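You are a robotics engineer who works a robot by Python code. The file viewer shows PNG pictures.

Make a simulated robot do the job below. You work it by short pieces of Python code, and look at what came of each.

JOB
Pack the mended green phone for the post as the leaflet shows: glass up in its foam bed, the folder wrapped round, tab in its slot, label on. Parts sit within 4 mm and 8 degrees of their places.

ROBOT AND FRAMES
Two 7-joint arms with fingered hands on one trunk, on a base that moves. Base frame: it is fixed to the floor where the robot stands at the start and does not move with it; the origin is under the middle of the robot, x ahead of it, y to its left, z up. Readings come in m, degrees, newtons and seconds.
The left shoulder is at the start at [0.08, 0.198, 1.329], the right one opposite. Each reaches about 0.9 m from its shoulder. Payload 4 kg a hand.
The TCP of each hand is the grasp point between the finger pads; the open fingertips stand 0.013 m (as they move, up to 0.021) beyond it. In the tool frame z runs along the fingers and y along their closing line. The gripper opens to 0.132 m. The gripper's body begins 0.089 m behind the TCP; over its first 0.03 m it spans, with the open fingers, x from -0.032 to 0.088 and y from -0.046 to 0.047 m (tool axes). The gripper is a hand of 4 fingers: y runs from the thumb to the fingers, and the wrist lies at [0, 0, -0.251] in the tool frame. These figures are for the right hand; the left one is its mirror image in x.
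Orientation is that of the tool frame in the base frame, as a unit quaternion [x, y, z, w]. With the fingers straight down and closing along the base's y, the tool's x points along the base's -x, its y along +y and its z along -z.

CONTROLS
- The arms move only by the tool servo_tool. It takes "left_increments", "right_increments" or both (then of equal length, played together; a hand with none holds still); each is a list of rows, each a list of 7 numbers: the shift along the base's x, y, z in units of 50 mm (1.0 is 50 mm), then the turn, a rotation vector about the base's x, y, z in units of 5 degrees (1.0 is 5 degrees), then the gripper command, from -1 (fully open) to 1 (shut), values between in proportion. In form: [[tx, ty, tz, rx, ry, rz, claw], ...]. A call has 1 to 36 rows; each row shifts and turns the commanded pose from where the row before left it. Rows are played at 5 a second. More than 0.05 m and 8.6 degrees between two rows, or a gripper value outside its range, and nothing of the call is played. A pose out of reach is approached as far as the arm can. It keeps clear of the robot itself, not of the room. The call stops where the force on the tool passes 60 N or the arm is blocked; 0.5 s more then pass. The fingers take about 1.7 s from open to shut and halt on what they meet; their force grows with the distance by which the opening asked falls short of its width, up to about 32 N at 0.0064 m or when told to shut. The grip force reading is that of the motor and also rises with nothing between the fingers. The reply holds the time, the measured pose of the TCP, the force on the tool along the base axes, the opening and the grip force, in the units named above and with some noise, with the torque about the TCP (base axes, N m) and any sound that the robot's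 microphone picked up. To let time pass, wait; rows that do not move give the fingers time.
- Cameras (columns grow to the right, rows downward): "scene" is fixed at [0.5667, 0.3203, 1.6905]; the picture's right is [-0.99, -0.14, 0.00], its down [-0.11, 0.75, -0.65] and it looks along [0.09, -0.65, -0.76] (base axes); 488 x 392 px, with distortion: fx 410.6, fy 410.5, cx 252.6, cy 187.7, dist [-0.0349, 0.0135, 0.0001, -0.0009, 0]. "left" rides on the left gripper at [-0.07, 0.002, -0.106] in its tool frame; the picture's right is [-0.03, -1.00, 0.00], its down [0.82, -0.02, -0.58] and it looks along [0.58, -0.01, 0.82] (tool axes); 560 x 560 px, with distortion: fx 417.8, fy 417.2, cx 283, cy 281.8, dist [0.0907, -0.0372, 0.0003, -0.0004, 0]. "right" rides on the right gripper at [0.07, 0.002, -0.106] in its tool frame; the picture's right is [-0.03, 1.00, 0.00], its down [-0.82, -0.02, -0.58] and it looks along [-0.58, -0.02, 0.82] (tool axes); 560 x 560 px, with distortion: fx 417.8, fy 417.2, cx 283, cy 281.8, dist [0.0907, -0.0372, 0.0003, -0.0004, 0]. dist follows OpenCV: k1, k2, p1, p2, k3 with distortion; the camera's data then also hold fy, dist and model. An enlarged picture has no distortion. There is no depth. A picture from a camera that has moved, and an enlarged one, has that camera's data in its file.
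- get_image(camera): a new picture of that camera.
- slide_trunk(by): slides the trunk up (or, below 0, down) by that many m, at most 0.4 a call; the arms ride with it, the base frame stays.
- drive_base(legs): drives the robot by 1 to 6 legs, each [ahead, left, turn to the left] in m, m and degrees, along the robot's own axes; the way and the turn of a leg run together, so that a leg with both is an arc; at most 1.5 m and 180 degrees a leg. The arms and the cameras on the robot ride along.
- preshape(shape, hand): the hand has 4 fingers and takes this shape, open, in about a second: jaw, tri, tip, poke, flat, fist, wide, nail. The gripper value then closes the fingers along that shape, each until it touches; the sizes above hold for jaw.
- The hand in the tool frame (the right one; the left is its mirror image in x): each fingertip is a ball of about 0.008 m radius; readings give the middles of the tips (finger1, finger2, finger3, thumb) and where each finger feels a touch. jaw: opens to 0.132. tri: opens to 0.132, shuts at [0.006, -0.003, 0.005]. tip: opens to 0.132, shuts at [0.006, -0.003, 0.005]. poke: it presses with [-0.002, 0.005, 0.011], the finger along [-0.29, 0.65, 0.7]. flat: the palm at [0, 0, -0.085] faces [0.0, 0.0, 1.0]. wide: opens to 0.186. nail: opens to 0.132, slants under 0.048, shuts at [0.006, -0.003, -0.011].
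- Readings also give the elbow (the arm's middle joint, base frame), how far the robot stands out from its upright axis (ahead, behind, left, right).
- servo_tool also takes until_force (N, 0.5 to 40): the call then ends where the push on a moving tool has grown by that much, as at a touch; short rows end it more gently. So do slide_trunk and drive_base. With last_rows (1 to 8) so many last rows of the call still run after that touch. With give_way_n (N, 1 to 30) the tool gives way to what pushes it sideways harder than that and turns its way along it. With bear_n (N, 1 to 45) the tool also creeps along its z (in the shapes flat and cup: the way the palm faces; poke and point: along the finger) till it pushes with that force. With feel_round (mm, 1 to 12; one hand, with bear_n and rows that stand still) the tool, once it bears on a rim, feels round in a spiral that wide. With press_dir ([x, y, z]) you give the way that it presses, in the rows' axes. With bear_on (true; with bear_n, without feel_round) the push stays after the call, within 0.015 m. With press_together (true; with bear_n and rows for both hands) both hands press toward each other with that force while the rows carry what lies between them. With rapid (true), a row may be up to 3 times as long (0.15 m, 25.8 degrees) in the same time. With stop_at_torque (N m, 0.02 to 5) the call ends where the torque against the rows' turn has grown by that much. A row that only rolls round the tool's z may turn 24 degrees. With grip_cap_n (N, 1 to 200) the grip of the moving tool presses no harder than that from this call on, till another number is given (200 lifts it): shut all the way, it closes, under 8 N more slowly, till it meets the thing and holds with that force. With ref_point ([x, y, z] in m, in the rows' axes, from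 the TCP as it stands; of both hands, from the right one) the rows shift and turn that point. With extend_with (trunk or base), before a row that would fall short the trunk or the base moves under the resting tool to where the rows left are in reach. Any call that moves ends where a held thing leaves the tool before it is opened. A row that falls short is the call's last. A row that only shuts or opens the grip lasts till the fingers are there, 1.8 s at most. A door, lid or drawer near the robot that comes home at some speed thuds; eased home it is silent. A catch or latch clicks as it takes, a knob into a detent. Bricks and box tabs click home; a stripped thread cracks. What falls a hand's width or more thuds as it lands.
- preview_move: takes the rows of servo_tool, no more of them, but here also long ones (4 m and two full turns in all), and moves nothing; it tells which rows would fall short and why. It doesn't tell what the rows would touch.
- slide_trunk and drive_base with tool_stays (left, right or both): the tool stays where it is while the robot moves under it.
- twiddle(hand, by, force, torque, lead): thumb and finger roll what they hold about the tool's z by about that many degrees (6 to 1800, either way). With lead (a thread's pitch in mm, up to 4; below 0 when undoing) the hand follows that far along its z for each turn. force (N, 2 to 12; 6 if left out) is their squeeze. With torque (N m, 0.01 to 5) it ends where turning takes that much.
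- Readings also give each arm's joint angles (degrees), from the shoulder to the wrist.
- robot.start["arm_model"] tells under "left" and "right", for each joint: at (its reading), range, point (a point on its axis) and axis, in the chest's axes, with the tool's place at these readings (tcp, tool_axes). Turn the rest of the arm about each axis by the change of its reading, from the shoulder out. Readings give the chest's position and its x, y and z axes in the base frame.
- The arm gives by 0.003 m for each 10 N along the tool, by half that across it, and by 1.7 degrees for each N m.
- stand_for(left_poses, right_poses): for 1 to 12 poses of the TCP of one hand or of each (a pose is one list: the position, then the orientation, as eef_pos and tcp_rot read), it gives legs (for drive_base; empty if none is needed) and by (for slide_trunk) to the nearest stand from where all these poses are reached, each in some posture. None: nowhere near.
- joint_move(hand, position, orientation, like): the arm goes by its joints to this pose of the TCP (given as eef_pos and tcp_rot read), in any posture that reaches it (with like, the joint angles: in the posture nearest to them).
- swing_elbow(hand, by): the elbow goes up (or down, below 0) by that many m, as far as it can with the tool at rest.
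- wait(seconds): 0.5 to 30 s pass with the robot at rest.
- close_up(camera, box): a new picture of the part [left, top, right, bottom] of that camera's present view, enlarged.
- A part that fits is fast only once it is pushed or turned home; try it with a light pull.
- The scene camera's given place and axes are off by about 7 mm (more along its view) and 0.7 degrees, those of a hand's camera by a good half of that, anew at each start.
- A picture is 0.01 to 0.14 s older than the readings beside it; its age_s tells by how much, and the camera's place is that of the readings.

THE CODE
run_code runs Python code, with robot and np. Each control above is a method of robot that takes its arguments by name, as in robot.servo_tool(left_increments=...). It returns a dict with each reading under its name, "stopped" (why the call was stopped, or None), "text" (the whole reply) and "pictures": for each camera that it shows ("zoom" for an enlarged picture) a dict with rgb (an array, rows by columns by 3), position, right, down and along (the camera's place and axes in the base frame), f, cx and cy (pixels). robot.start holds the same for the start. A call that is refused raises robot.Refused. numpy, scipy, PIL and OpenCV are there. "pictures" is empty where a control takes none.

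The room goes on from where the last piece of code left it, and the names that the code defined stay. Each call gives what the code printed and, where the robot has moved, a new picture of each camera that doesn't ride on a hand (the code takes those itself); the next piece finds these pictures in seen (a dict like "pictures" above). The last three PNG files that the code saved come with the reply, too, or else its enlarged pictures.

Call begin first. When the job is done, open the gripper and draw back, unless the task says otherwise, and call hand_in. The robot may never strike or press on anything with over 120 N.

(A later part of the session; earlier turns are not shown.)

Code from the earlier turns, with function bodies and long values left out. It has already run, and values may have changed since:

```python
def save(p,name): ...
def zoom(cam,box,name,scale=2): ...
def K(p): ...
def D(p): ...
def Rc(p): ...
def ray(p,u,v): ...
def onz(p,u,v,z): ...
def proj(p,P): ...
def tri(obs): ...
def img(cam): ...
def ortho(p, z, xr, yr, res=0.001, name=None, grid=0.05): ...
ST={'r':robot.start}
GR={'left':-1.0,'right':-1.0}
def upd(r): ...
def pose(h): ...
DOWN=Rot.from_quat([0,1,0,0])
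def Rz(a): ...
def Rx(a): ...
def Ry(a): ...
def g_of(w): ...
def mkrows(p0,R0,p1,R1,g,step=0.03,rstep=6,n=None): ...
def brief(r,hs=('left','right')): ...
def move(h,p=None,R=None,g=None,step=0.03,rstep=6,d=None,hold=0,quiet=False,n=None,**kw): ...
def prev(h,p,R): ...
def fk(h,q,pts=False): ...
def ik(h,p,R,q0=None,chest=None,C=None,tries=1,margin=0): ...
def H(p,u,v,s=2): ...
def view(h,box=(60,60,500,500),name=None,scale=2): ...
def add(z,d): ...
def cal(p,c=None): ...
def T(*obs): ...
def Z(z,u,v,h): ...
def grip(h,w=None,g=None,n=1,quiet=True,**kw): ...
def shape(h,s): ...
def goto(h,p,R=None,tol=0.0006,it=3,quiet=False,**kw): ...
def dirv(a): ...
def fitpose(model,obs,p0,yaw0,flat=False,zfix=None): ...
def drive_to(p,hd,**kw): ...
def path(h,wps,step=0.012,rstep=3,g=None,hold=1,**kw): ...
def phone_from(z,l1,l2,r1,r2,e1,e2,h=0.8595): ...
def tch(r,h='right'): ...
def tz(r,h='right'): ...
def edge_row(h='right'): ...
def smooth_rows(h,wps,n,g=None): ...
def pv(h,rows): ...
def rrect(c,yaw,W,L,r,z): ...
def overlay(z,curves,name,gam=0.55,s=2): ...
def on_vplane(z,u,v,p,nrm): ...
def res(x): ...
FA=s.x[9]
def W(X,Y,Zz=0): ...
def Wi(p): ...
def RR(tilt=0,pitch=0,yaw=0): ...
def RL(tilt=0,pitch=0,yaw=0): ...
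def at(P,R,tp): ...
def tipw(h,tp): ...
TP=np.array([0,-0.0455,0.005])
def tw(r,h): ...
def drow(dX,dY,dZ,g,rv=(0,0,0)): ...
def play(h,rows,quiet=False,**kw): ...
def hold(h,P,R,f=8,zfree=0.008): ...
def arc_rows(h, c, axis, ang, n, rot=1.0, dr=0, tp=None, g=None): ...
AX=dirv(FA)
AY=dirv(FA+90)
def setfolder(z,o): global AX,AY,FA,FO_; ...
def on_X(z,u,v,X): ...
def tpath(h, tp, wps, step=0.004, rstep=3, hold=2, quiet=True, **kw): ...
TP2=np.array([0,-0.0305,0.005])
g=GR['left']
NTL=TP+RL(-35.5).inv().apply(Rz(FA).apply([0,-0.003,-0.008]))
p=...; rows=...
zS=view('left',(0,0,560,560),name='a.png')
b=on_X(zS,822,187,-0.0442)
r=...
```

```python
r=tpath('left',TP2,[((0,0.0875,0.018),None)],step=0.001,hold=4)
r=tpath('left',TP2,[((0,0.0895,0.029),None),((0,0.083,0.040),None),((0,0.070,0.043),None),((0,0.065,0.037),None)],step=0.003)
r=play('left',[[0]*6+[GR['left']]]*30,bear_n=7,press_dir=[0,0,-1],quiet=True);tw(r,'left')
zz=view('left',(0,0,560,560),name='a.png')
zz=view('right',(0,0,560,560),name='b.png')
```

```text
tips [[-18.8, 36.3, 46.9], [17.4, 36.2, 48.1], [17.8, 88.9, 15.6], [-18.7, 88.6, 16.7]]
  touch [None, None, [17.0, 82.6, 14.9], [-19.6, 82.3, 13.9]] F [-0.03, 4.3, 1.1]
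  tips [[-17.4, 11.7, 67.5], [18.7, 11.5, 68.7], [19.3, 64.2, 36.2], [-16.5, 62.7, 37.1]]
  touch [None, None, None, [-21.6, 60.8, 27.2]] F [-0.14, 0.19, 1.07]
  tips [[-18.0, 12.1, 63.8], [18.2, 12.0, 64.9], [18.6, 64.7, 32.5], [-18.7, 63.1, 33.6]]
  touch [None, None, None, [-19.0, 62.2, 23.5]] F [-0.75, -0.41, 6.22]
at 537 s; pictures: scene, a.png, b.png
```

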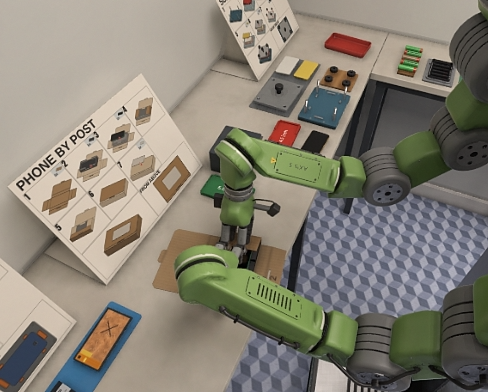

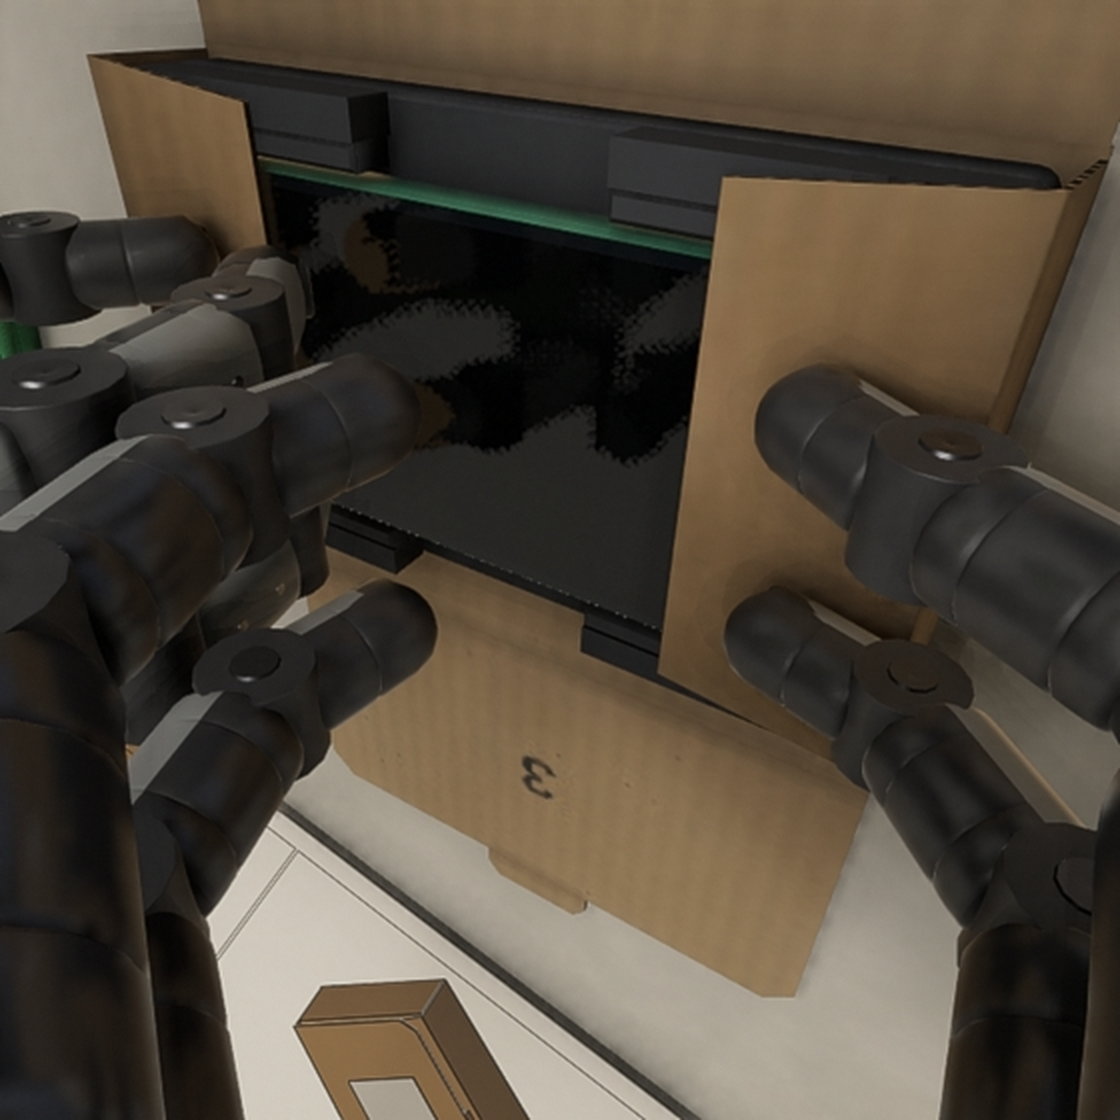

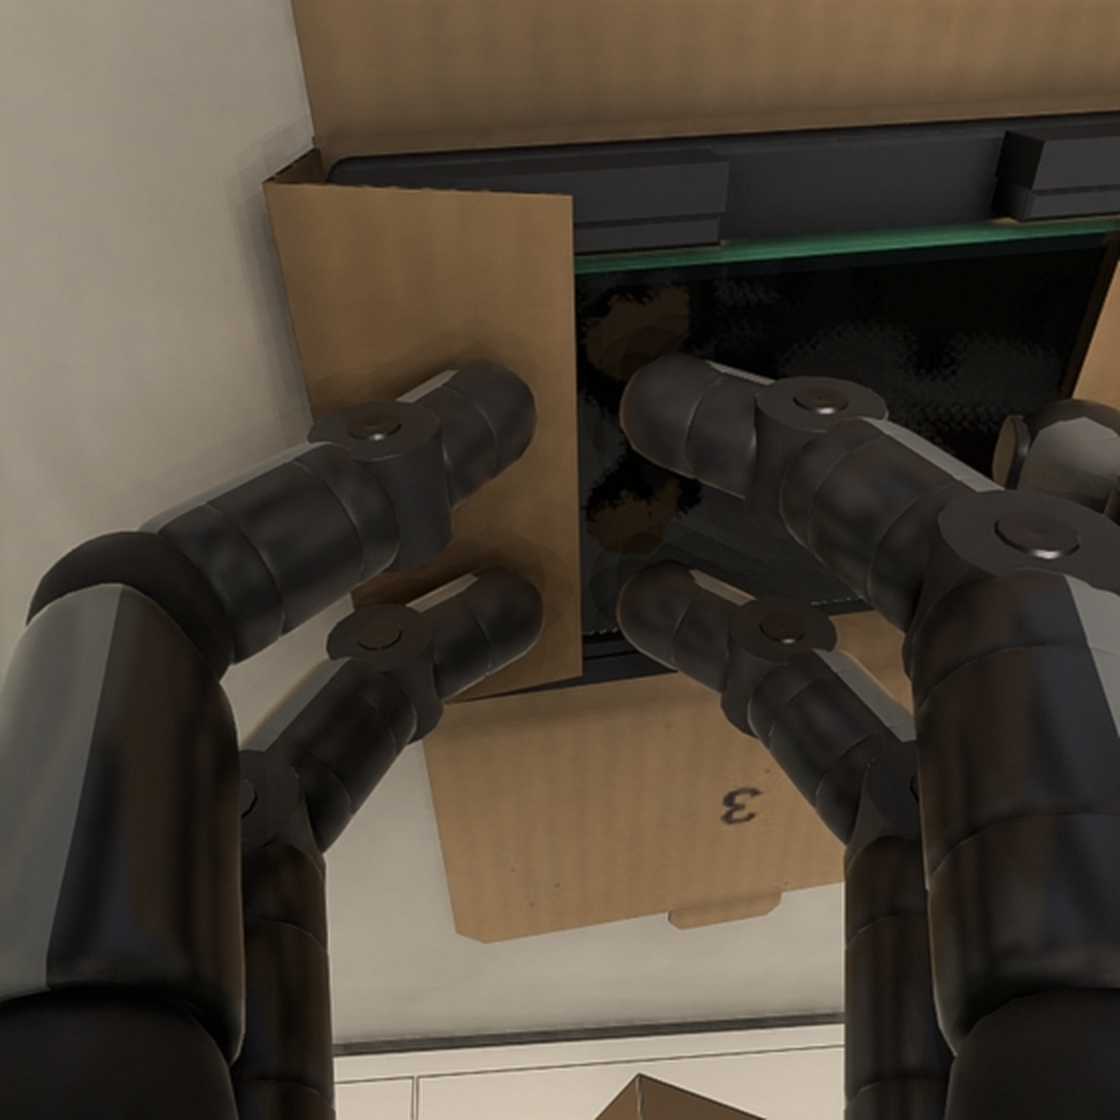

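```python
move('right',d=[0,0,0.05],step=0.008,quiet=True);move('left',d=[0,0,0.05],step=0.008,quiet=True)
def RF(p,yaw=0,tilt=0): return Rz(FA+yaw)*Rx(tilt)*Ry(-p)*Rz(90)*DOWN
def RB(pitch=0,tilt=0): return Rz(FA)*Rx(tilt)*Ry(pitch)*DOWN
move('right',W(-0.10,-0.20,0.11),RF(20),quiet=True)
move('left',W(0.0,0.10,0.13),Rz(FA+90)*DOWN,quiet=True)
move('left',W(0.02,0.03,0.13),RB(),quiet=True)
grip('left',0.132,n=2)
r=goto('left',W(0.03,0.0,0.12),RB())
zR=view('left',(20,20,540,540),name='a.png')
ch=np.array(ST['r']['chest position']);print(ch,r['left_joint angles'])
TPF=np.array([0,0.0305,0.005])
for bk in (0,0.05):
    for h,p,R in (('right',at(W(-0.106,0.045,-0.01),RF(32),TPF),RF(32)),('right',at(W(-0.058,0.0,0.018),RF(40),TPF),RF(40)),('right',at(W(-0.03,0,0.036),RF(48),[0,0.008,0.005]),RF(48)),('left',W(0.016,0,0.038),RB(8))):
        e,q=ik(h,p,R,chest=ch-bk*AX);print(bk,h,round(e,3),q.round())
```

```text
t=556.8 stop=None
 left p=[ 0.7136 -0.1496  0.9706] q=[ 0.033  0.999 -0.002  0.002] F=[-0.2, 0.7, -0.1] M=[0.01, 0.01, 0.03] w=0.1314 gf=0.0
  # left joints allow a turn about the tool's z of: [70.0, -310.0]
[ 0.2073 -0.1006  1.3538] [-24.7, -1.3, 76.2, 30.4, 131.3, 132.5, -112.3]
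0 right 0.0 [-52. -24.  32.  95. 125.  99.  19.]
0 right 0.0 [-43. -26.  30. 102. 127.  90.  15.]
0 right 0.0 [-46. -27.  27. 102. 123.  80.  25.]
0 left 0.0 [ -24.    6.   61.   26.  139.  126. -109.]
0.05 right 0.0 [-45. -16.  30.  90. 129.  96.  14.]
0.05 right 0.0 [-37. -19.  29.  95. 132.  87.  11.]
0.05 right 0.0 [-39. -20.  27.  96. 129.  76.  20.]
0.05 left 0.0 [ -21.   22.   47.   21.  142.  121. -108.]
at 557 s; pictures: scene, a.png
```

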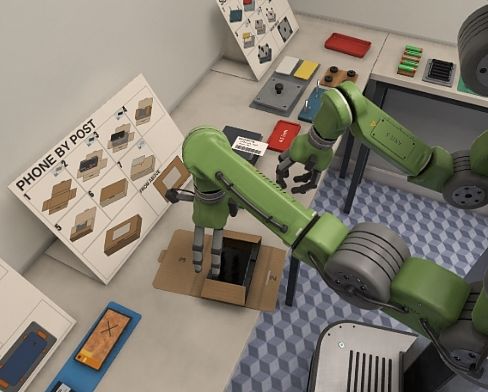

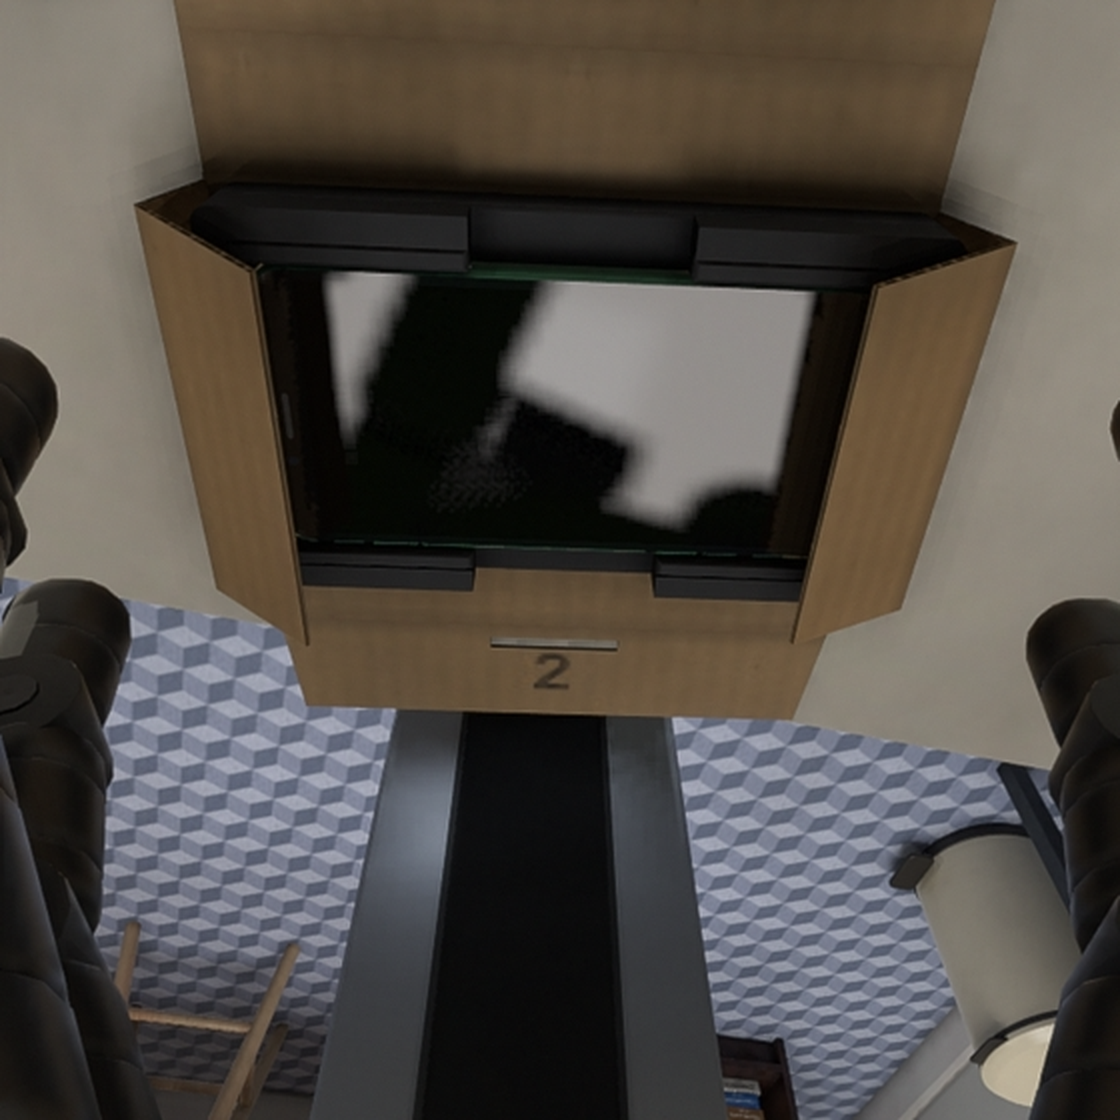

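```python
setfolder(zR,{'base_bl':(204,180),'base_br':(941,213),'F_tip_l':(307,706),'F_tip_r':(794,720),'slot_l_in':(490,638),'slot_r_in':(617,642),'slot_r_out':(616,651)})
for uv in ((10,580),(280,625),(800,726),(1000,762)): print('edge',Wi(Z(zR,*uv,0.85)))
print('foam',Wi(Z(zR,473,590,0.8733)),Wi(Z(zR,654,596,0.8733)))
print(on_X(zR,135,204,0.0484),on_X(zR,256,270,0.0442),on_X(zR,1017,243,0.0484),on_X(zR,876,286,0.0442))
r=goto('left',W(0.017,0,0.062),RB(),step=0.012,quiet=True)
rows=[drow(0,0,-0.002,g_of(w)) for w in np.linspace(0.130,0.106,11)]
r=play('left',rows+[[0]*6+[rows[-1][6]]]*2,quiet=True);tw(r,'left')
r=play('left',[[0]*6+[GR['left']]]*12,bear_n=9,bear_on=True,quiet=True);tw(r,'left')
zz=view('left',(0,0,560,560),name='a.png')
```

```text
pose [ 0.6811 -0.1455  0.8515] [-4.3998  0.     -0.    ] rms px 0.52
edge [-0.066   0.16   -0.0015]
edge [-0.0796  0.0834 -0.0015]
edge [-0.1155 -0.0826 -0.0015]
edge [-0.1297 -0.1542 -0.0015]
foam [-0.0465  0.0227  0.0218] [-0.0465 -0.0253  0.0218]
[0.0484 0.09   0.0218] [0.0442 0.0595 0.0469] [ 0.0484 -0.0922  0.021 ] [ 0.0442 -0.0579  0.0404]
t=563.7 stop=stopped in row 13 (left hand): the held thing left the tool; the commanded pose is now the measured one
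 left p=[ 0.6999 -0.1458  0.8932] q=[ 0.038  0.999  0.    -0.002] F=[0.2, 0.4, 0.3] M=[-0.01, -0.02, 0.01] w=0.1008 gf=0.0
  # left_mean force: [0.07, 0.67, -0.15] | right_mean force: [0.14, -0.13, 0.67] | left joints allow a turn about the tool's z of: [70.0, -290.0] | stopped in row 13 (left hand): the held thing left the tool; the commanded pose is now the measured one
  tips [[37.1, 62.3, 36.4], [0.6, 60.8, 36.2], [0.5, -59.2, 35.7], [36.9, -58.9, 36.0]]
  touch [None, None, None, None] F [0.07, 0.67, -0.15]
  tips [[37.9, 63.4, 29.4], [2.4, 62.4, 30.4], [2.9, -60.7, 30.1], [38.0, -59.6, 29.1]]
  touch [[42.3, 68.3, 22.7], None, None, [41.8, -65.4, 22.6]] F [-1.44, 0.5, 7.62]
at 567 s; pictures: scene, a.png
```

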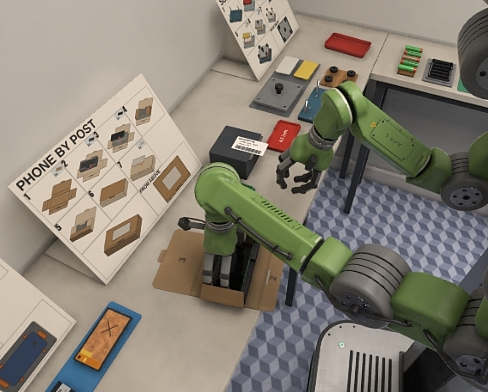

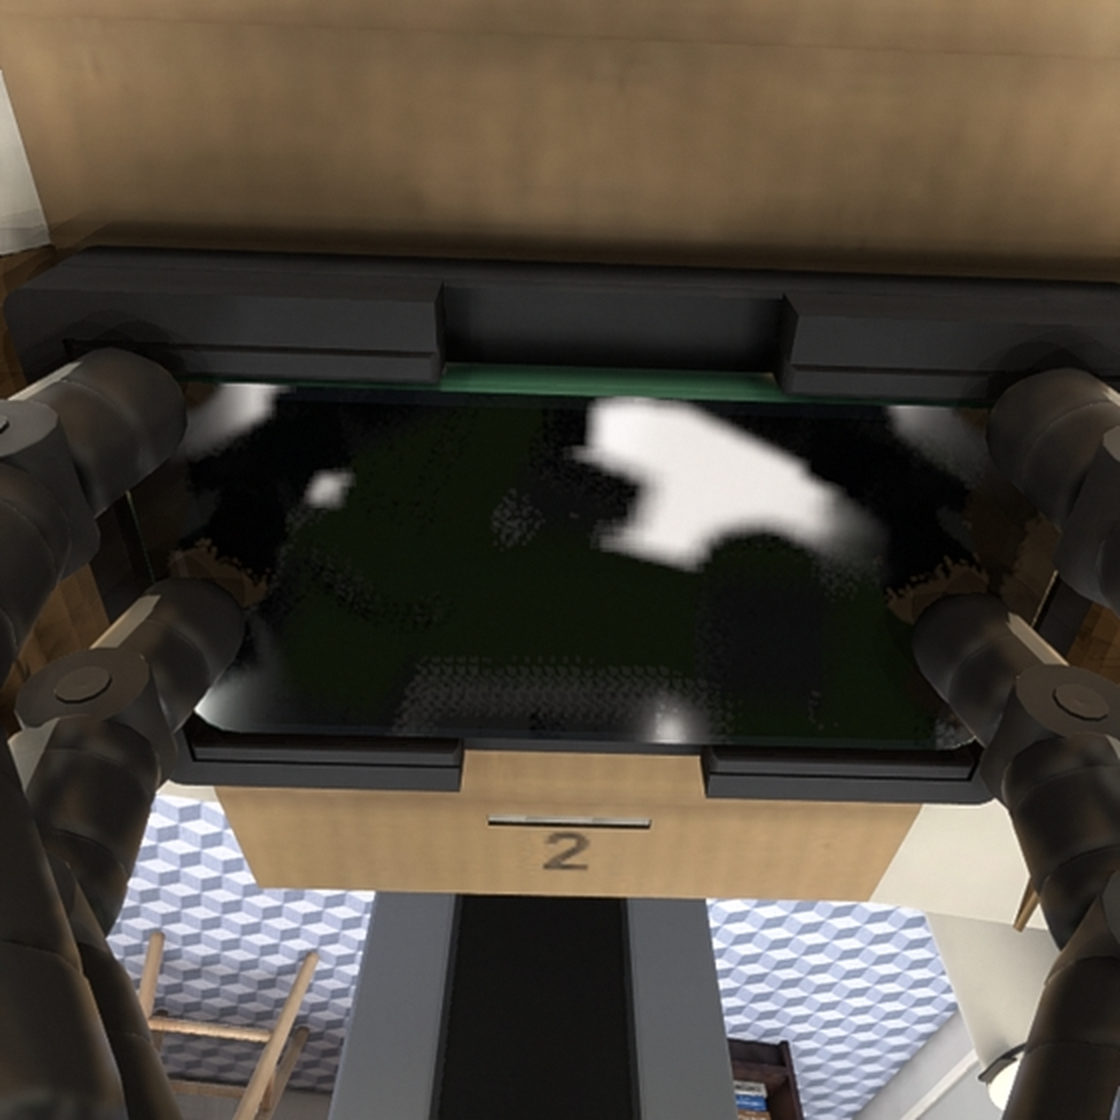

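```python
r=move('left',d=[0,0,0.05],step=0.006,quiet=True)
grip('left',0.132,n=2)
r=goto('left',W(0.03,0.0,0.12),RB(),quiet=True)
zR=view('left',(20,20,540,540),name='a.png')
```

```text
at 573 s; pictures: scene, a.png
```

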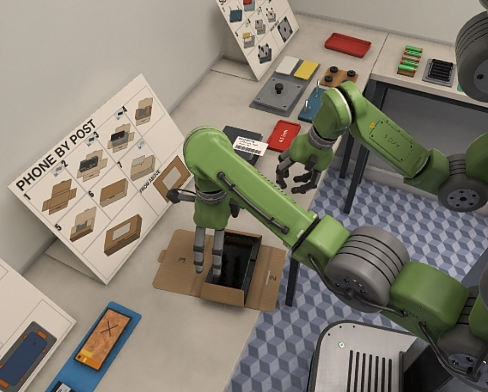

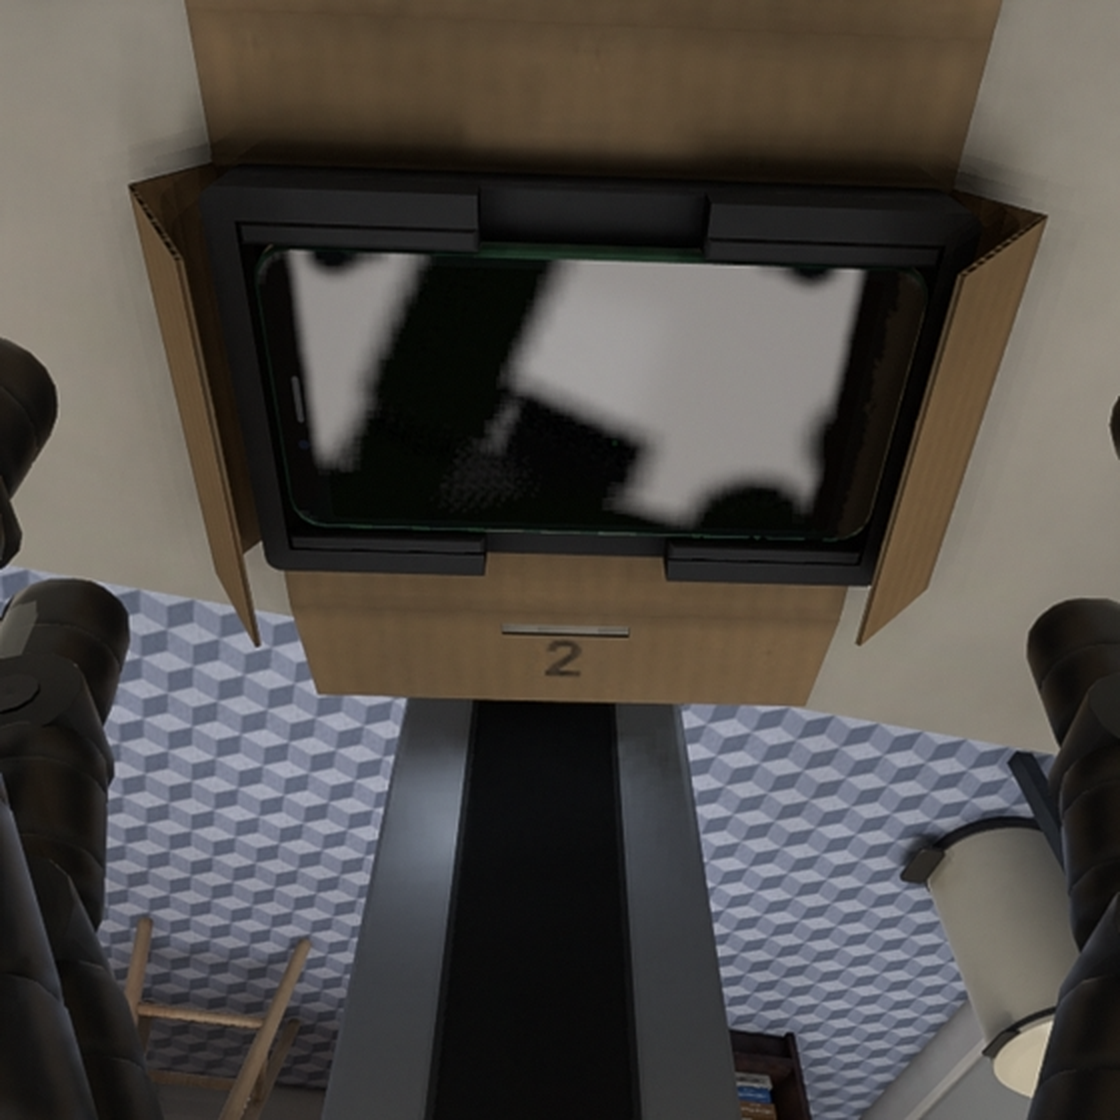

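```python
setfolder(zR,{'base_bl':(214,163),'base_br':(953,189),'F_tip_l':(318,694),'F_tip_r':(806,706),'slot_l_in':(502,625),'slot_r_in':(629,628),'slot_r_out':(628,637)})
print(on_X(zR,129,186,0.0484),on_X(zR,178,258,0.0442),on_X(zR,1048,215,0.0484),on_X(zR,961,276,0.0442))
shape('left','wide');r=grip('left',g=-1,n=4);tw(r,'left')
r=goto('left',W(0.013,0,0.045),RB(),step=0.012,quiet=True);tw(r,'left')
def gw(w): return 1-2*w/0.186
for w in (0.16,0.135,0.11):
    r=grip('left',g=gw(w),n=3);tw(r,'left');print(r['left_grip_width'])
zz=view('left',(0,0,560,560),name='a.png')
```

```text
pose [ 0.6824 -0.1451  0.8515] [-4.441  0.    -0.   ] rms px 0.37
[0.0484 0.0929 0.0219] [0.0442 0.0733 0.0532] [ 0.0484 -0.0965  0.0183] [ 0.0442 -0.0689  0.0478]
  tips [[46.4, 102.5, 132.6], [10.7, 101.3, 132.0], [10.8, -103.1, 131.9], [47.1, -101.3, 134.0]]
  touch [None, None, None, None] F [0.24, -0.26, 0.0]
  tips [[31.1, 103.9, 57.8], [-4.6, 102.6, 57.1], [-4.5, -101.8, 56.1], [31.8, -99.9, 58.3]]
  touch [None, None, None, None] F [-0.2, 0.0, -0.7]
  tips [[30.5, 88.7, 48.6], [-5.0, 89.4, 47.7], [-5.0, -85.8, 46.8], [32.6, -86.6, 48.1]]
  touch [None, None, None, None] F [-0.15, 0.1, 0.19]
0.1579
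t=581.5 stop=stopped in row 2 (left hand): the held thing left the tool; the commanded pose is now the measured one
 left p=[ 0.6957 -0.1449  0.8963] q=[0.038 0.999 0.003 0.002] F=[-0.5, -0.2, 0.4] M=[-0.02, -0.01, -0.01] w=0.1312 gf=0.0
  # left_mean force: [-0.07, -0.15, -0.07] | right_mean force: [-0.13, 0.07, 0.14] | left joints allow a turn about the tool's z of: [70.0, -300.0] | stopped in row 2 (left hand): the held thing left the tool; the commanded pose is now the measured one
  tips [[30.3, 76.2, 40.6], [-4.8, 75.5, 39.3], [-4.0, -73.4, 39.4], [32.6, -73.3, 40.4]]
  touch [None, None, None, None] F [-0.07, -0.15, -0.07]
0.1312
t=583.1 stop=stopped in row 3 (left hand): the held thing left the tool; the commanded pose is now the measured one
 left p=[ 0.6957 -0.1449  0.8962] q=[0.038 0.999 0.003 0.002] F=[-0.2, -1.3, 0.7] M=[0.0, -0.01, 0.0] w=0.1011 gf=0.0
  # left_mean force: [-0.05, 0.26, 0.16] | right_mean force: [-0.26, 0.18, -0.04] | left joints allow a turn about the tool's z of: [70.0, -300.0] | stopped in row 3 (left hand): the held thing left the tool; the commanded pose is now the measured one
  tips [[31.4, 63.5, 39.1], [-4.7, 61.9, 38.1], [-4.8, -60.1, 37.8], [32.5, -62.2, 39.9]]
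  touch [None, None, None, None] F [-0.05, 0.26, 0.16]
0.1011
at 584 s; pictures: scene, a.png
```

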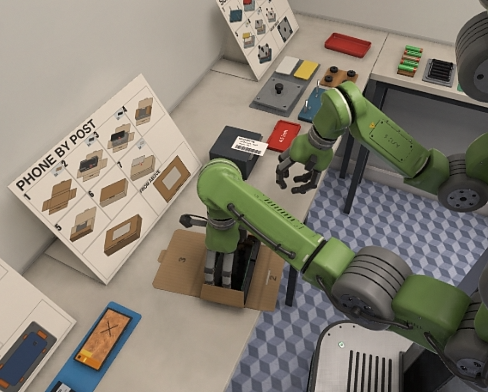

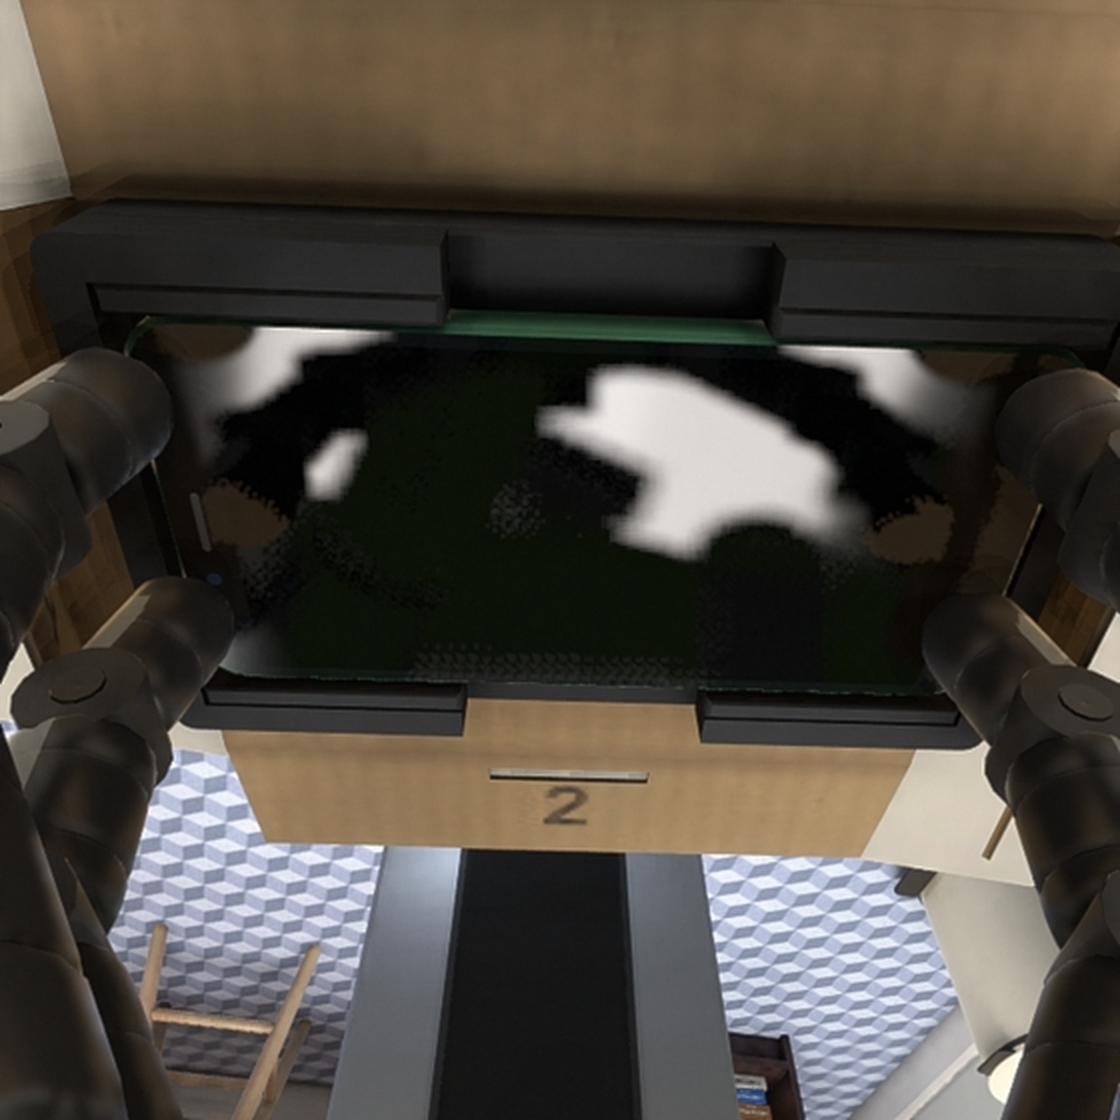

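```python
zz2=zoom('scene',[190,215,280,320],'a.png')
zz2['hand']='scene'
print(on_X(zz,988,857,-0.0442))
r=move('right',W(-0.13,-0.06,0.075),RR(0,-35),quiet=True);grip('right',0.13,n=2)
zr=view('right',(0,0,560,560),name='b.png')
```

```text
[-0.0442 -0.0724  0.0481]
at 590 s; pictures: scene, a.png, b.png
```

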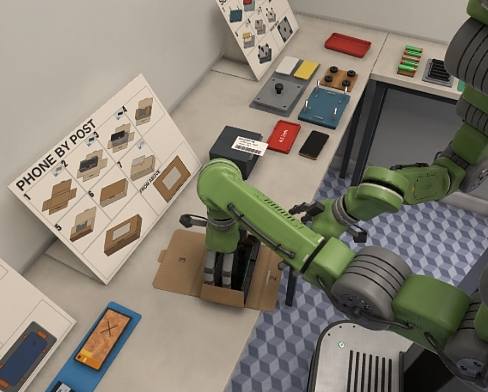

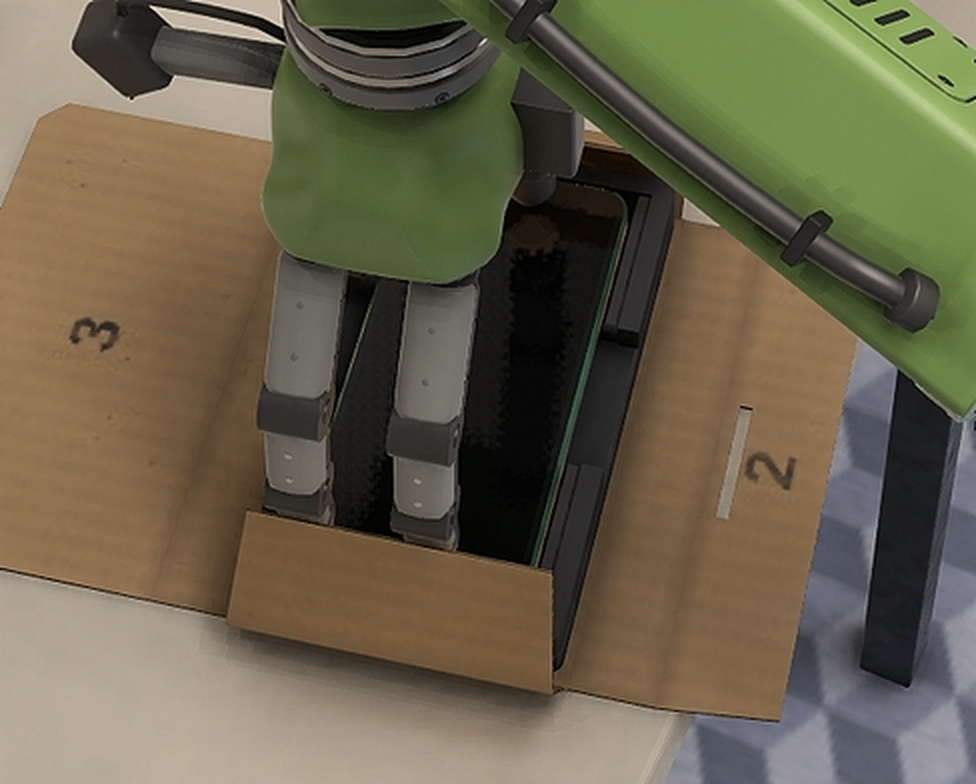

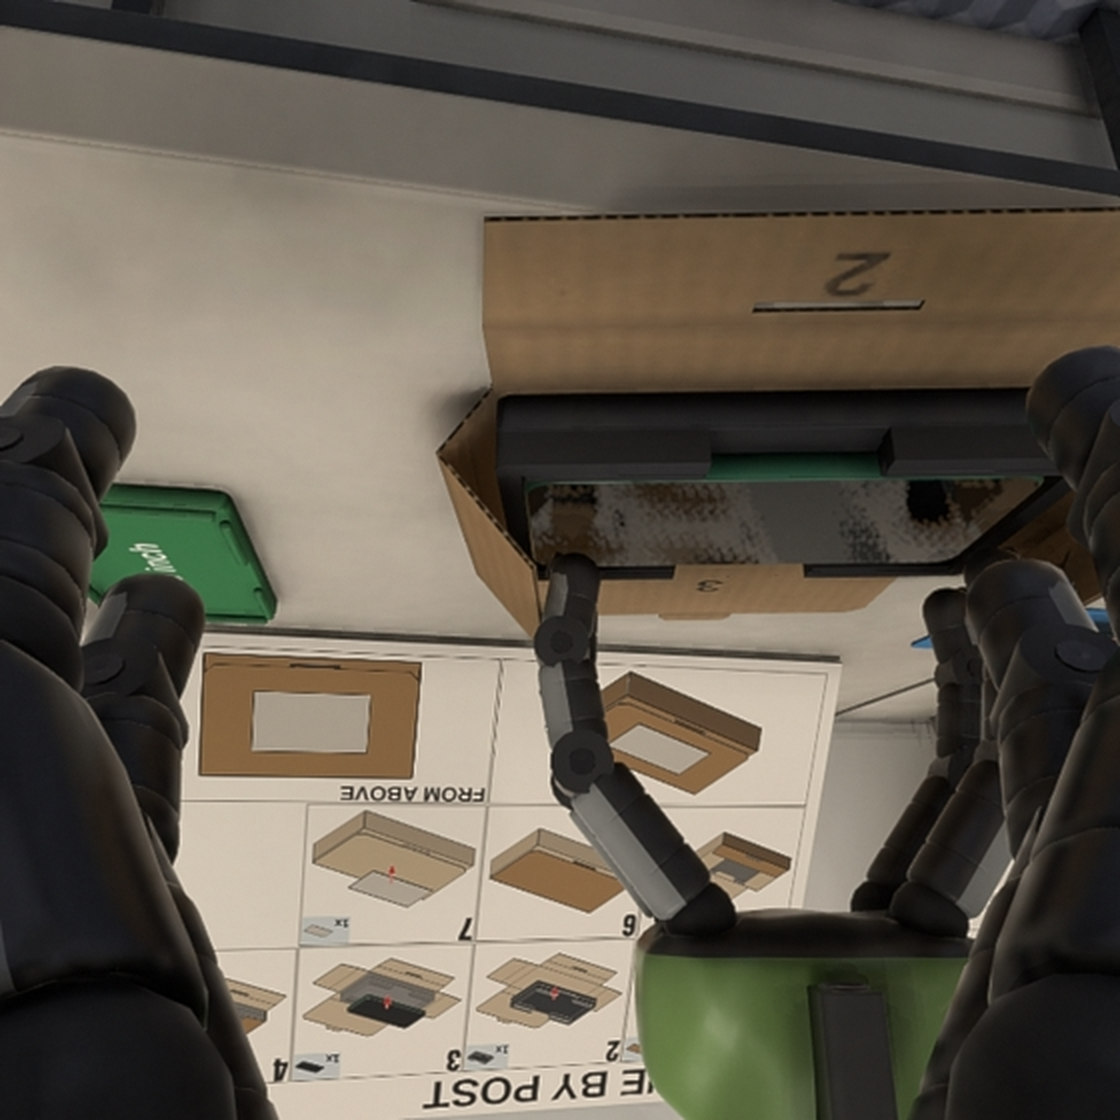

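```python
print(on_X(zr,438,453,-0.0484),on_X(zr,540,575,-0.0442))
grip('left',g=gw(0.03),n=3)
r=move('left',W(0.017,0.01,0.075),RB(),step=0.008,quiet=True)
shape('left','jaw');grip('left',0.03,n=4)
r=hold('left',W(0.017,0.015,0.035),RB(),f=7);tw(r,'left')
r=move('right',W(-0.08,-0.15,0.08),RR(25,-20),quiet=True)
r=shape('right','poke');r=upd(robot.wait(seconds=1));print(r['right_fingertips'])
TK=np.array(r['right_fingertips'][3])
r=tpath('right',TK,[((-0.034,-0.108,0.044),RR(25,-20))],step=0.008)
print(r['right_joint angles'])
zz=view('left',(0,0,560,560),name='a.png');zz=view('right',(0,0,560,560),name='b.png')
```

```text
[-0.0484 -0.0978  0.0194] [-0.0442 -0.0713  0.0523]
t=600.2 stop=stopped in row 6 (left hand): the force on the tool changed by as much as was asked; the commanded pose now lies on the row's line, as far along as the tool got
 left p=[ 0.7015 -0.1321  0.8883] q=[ 0.038  0.999  0.    -0.001] F=[-0.4, -0.4, 0.2] M=[-0.01, -0.01, 0.01] w=0.0292 gf=0.1
  # left_touch: [[-0.0222, 0.0233, 0.0151], -, -, -] | left joints allow a turn about the tool's z of: [70.0, -300.0] | stopped in row 6 (left hand): the force on the tool changed by as much as was asked; the commanded pose now lies on the row's line, as far along as the tool got
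  tips [[36.0, 35.8, 31.7], [-0.1, 35.6, 31.1], [0.4, -10.2, 31.5], [37.1, -10.7, 31.4]]
  touch [[39.8, 33.4, 23.4], None, [-4.6, -9.0, 21.4], None] F [-1.11, 1.02, 6.06]
[[0.0178, 0.0113, -0.0326], [-0.0182, 0.0107, -0.0324], [-0.0184, -0.0108, -0.0329], [-0.0002, -0.0003, 0.0059]]
  tips [[-64.6, -113.0, 78.8], [-30.6, -118.5, 89.5], [-30.5, -138.2, 80.9], [-34.6, -110.7, 46.6]]
  touch [None, None, None, None] F [-0.04, 0.14, 0.18]
[3.3, -17.0, 19.8, 115.7, 163.9, 120.8, 56.4]
at 610 s; pictures: scene, a.png, b.png
```

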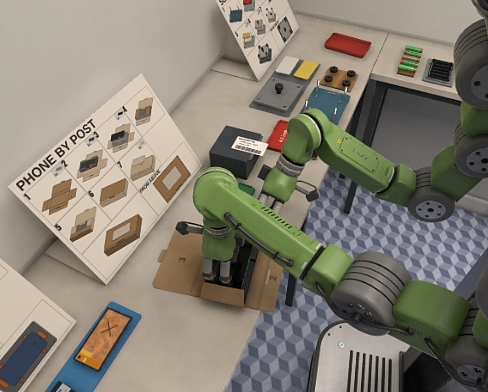

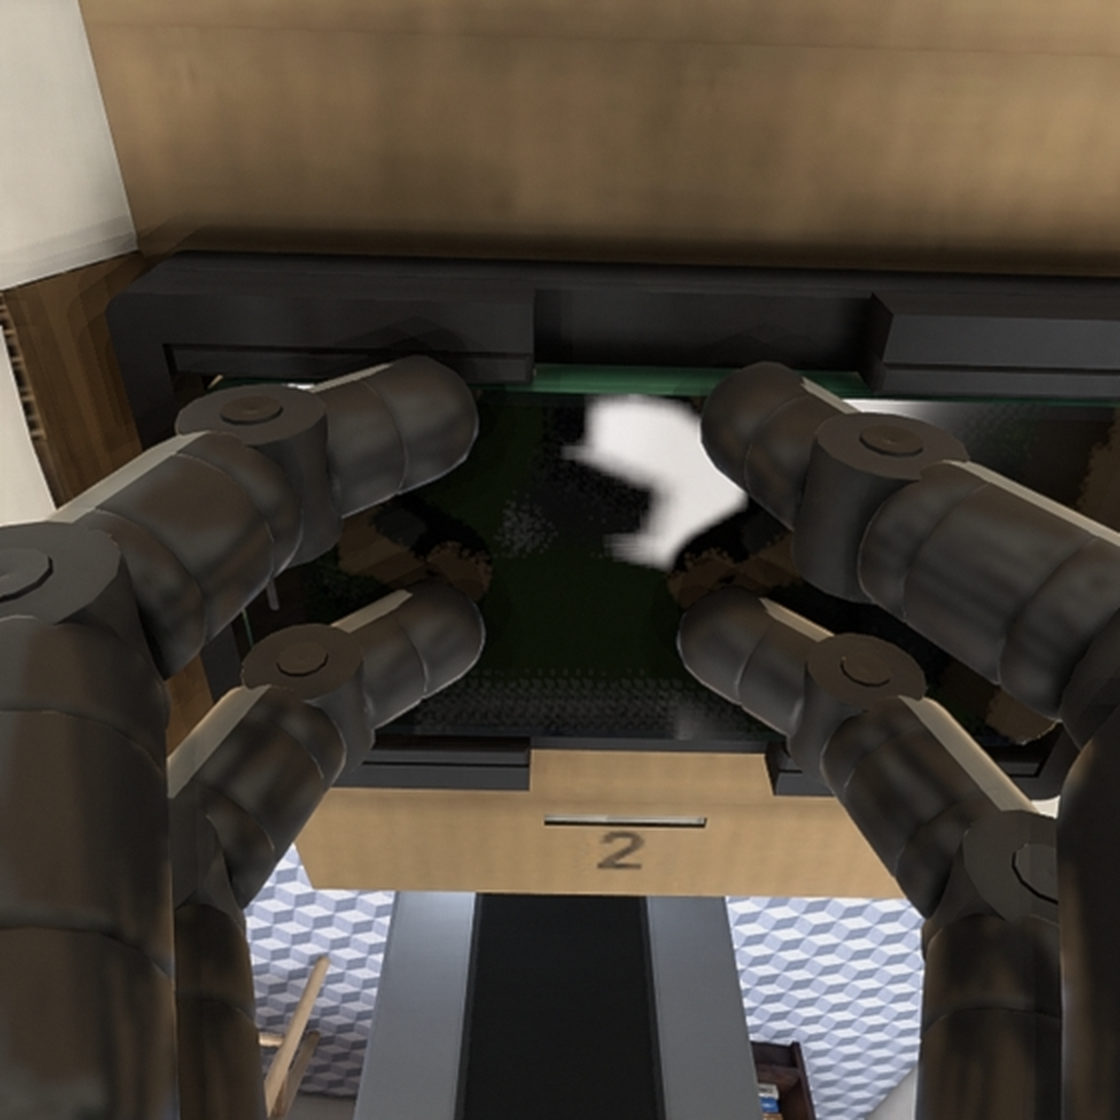

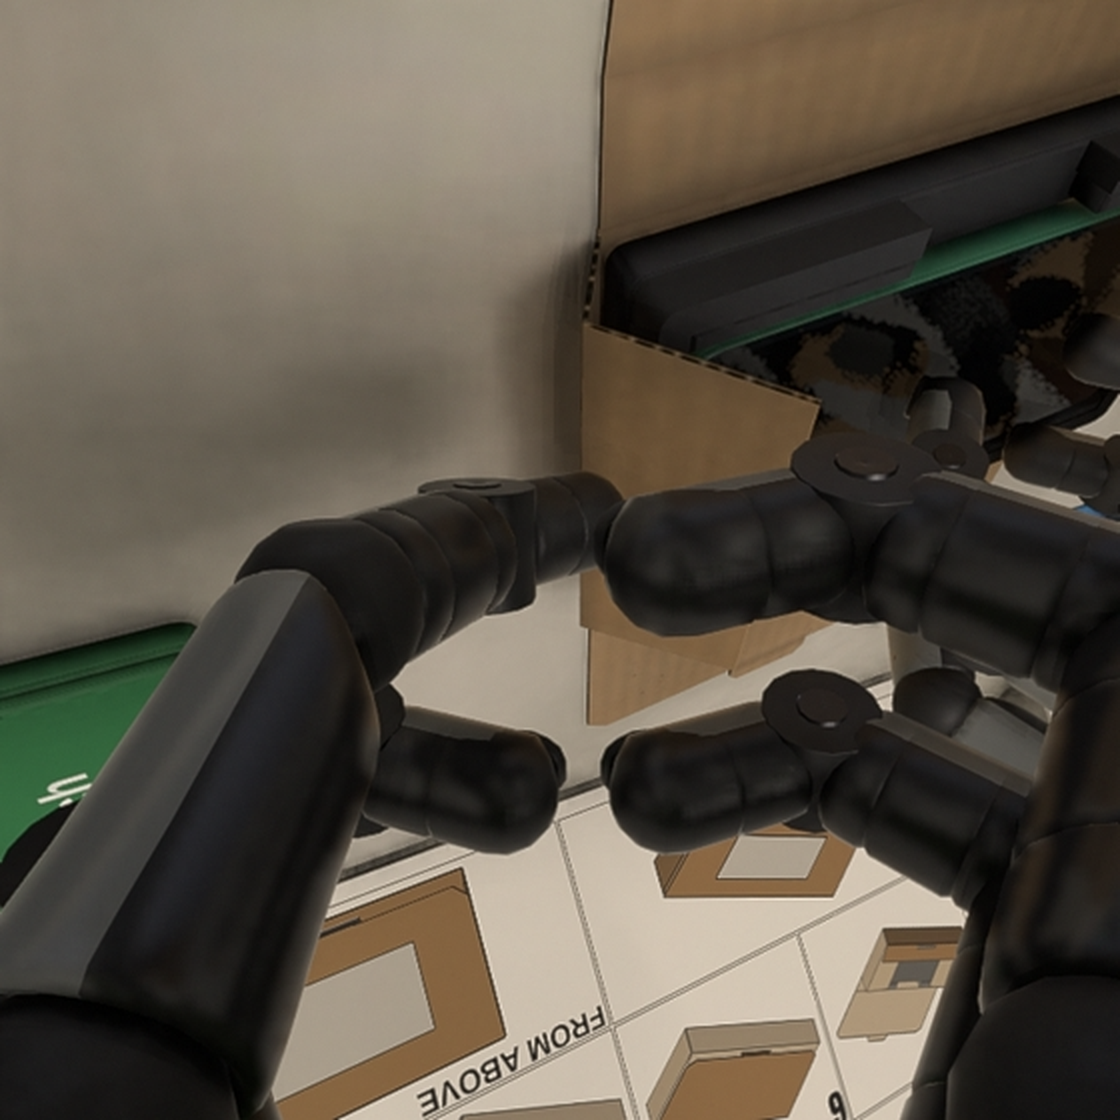

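```python
Rk=RR(18,-18)
r=tpath('right',TK,[((-0.028,-0.113,0.035),Rk),((-0.028,-0.111,0.019),None),((-0.028,-0.094,0.018),None)],step=0.004)
r=tpath('right',TK,[((-0.028,-0.090,0.018),None)],step=0.001)
r=tpath('right',TK,[((-0.028,-0.0905,0.029),None),((-0.03,-0.083,0.040),None),((-0.032,-0.070,0.043),None),((-0.033,-0.060,0.036),None)],step=0.003)
r=play('right',[[0]*6+[GR['right']]]*14,bear_n=6,bear_on=True,press_dir=[0,0,-1],quiet=True);tw(r,'right')
zz=view('right',(0,0,560,560),name='b.png')
```

```text
tips [[-56.3, -90.7, 51.3], [-22.0, -94.6, 61.4], [-21.9, -115.2, 55.2], [-28.0, -91.7, 18.8]]
  touch [None, None, None, [-28.5, -86.1, 18.6]] F [0.46, -0.53, -0.07]
  tips [[-58.5, -89.9, 50.2], [-24.2, -94.1, 60.2], [-24.3, -114.7, 54.0], [-30.2, -91.1, 17.6]]
  touch [None, None, None, [-30.5, -83.4, 17.1]] F [-0.46, -1.73, 0.3]
  tips [[-62.1, -58.9, 70.3], [-27.8, -63.1, 80.3], [-27.9, -83.7, 74.1], [-33.5, -60.1, 36.5]]
  touch [None, None, None, None] F [0.19, -0.14, 0.19]
  tips [[-62.1, -57.5, 65.1], [-27.9, -61.6, 75.4], [-27.8, -82.2, 69.1], [-32.7, -57.5, 32.9]]
  touch [None, None, None, [-31.8, -55.1, 24.2]] F [0.06, -0.75, 4.99]
at 623 s; pictures: scene, b.png
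```

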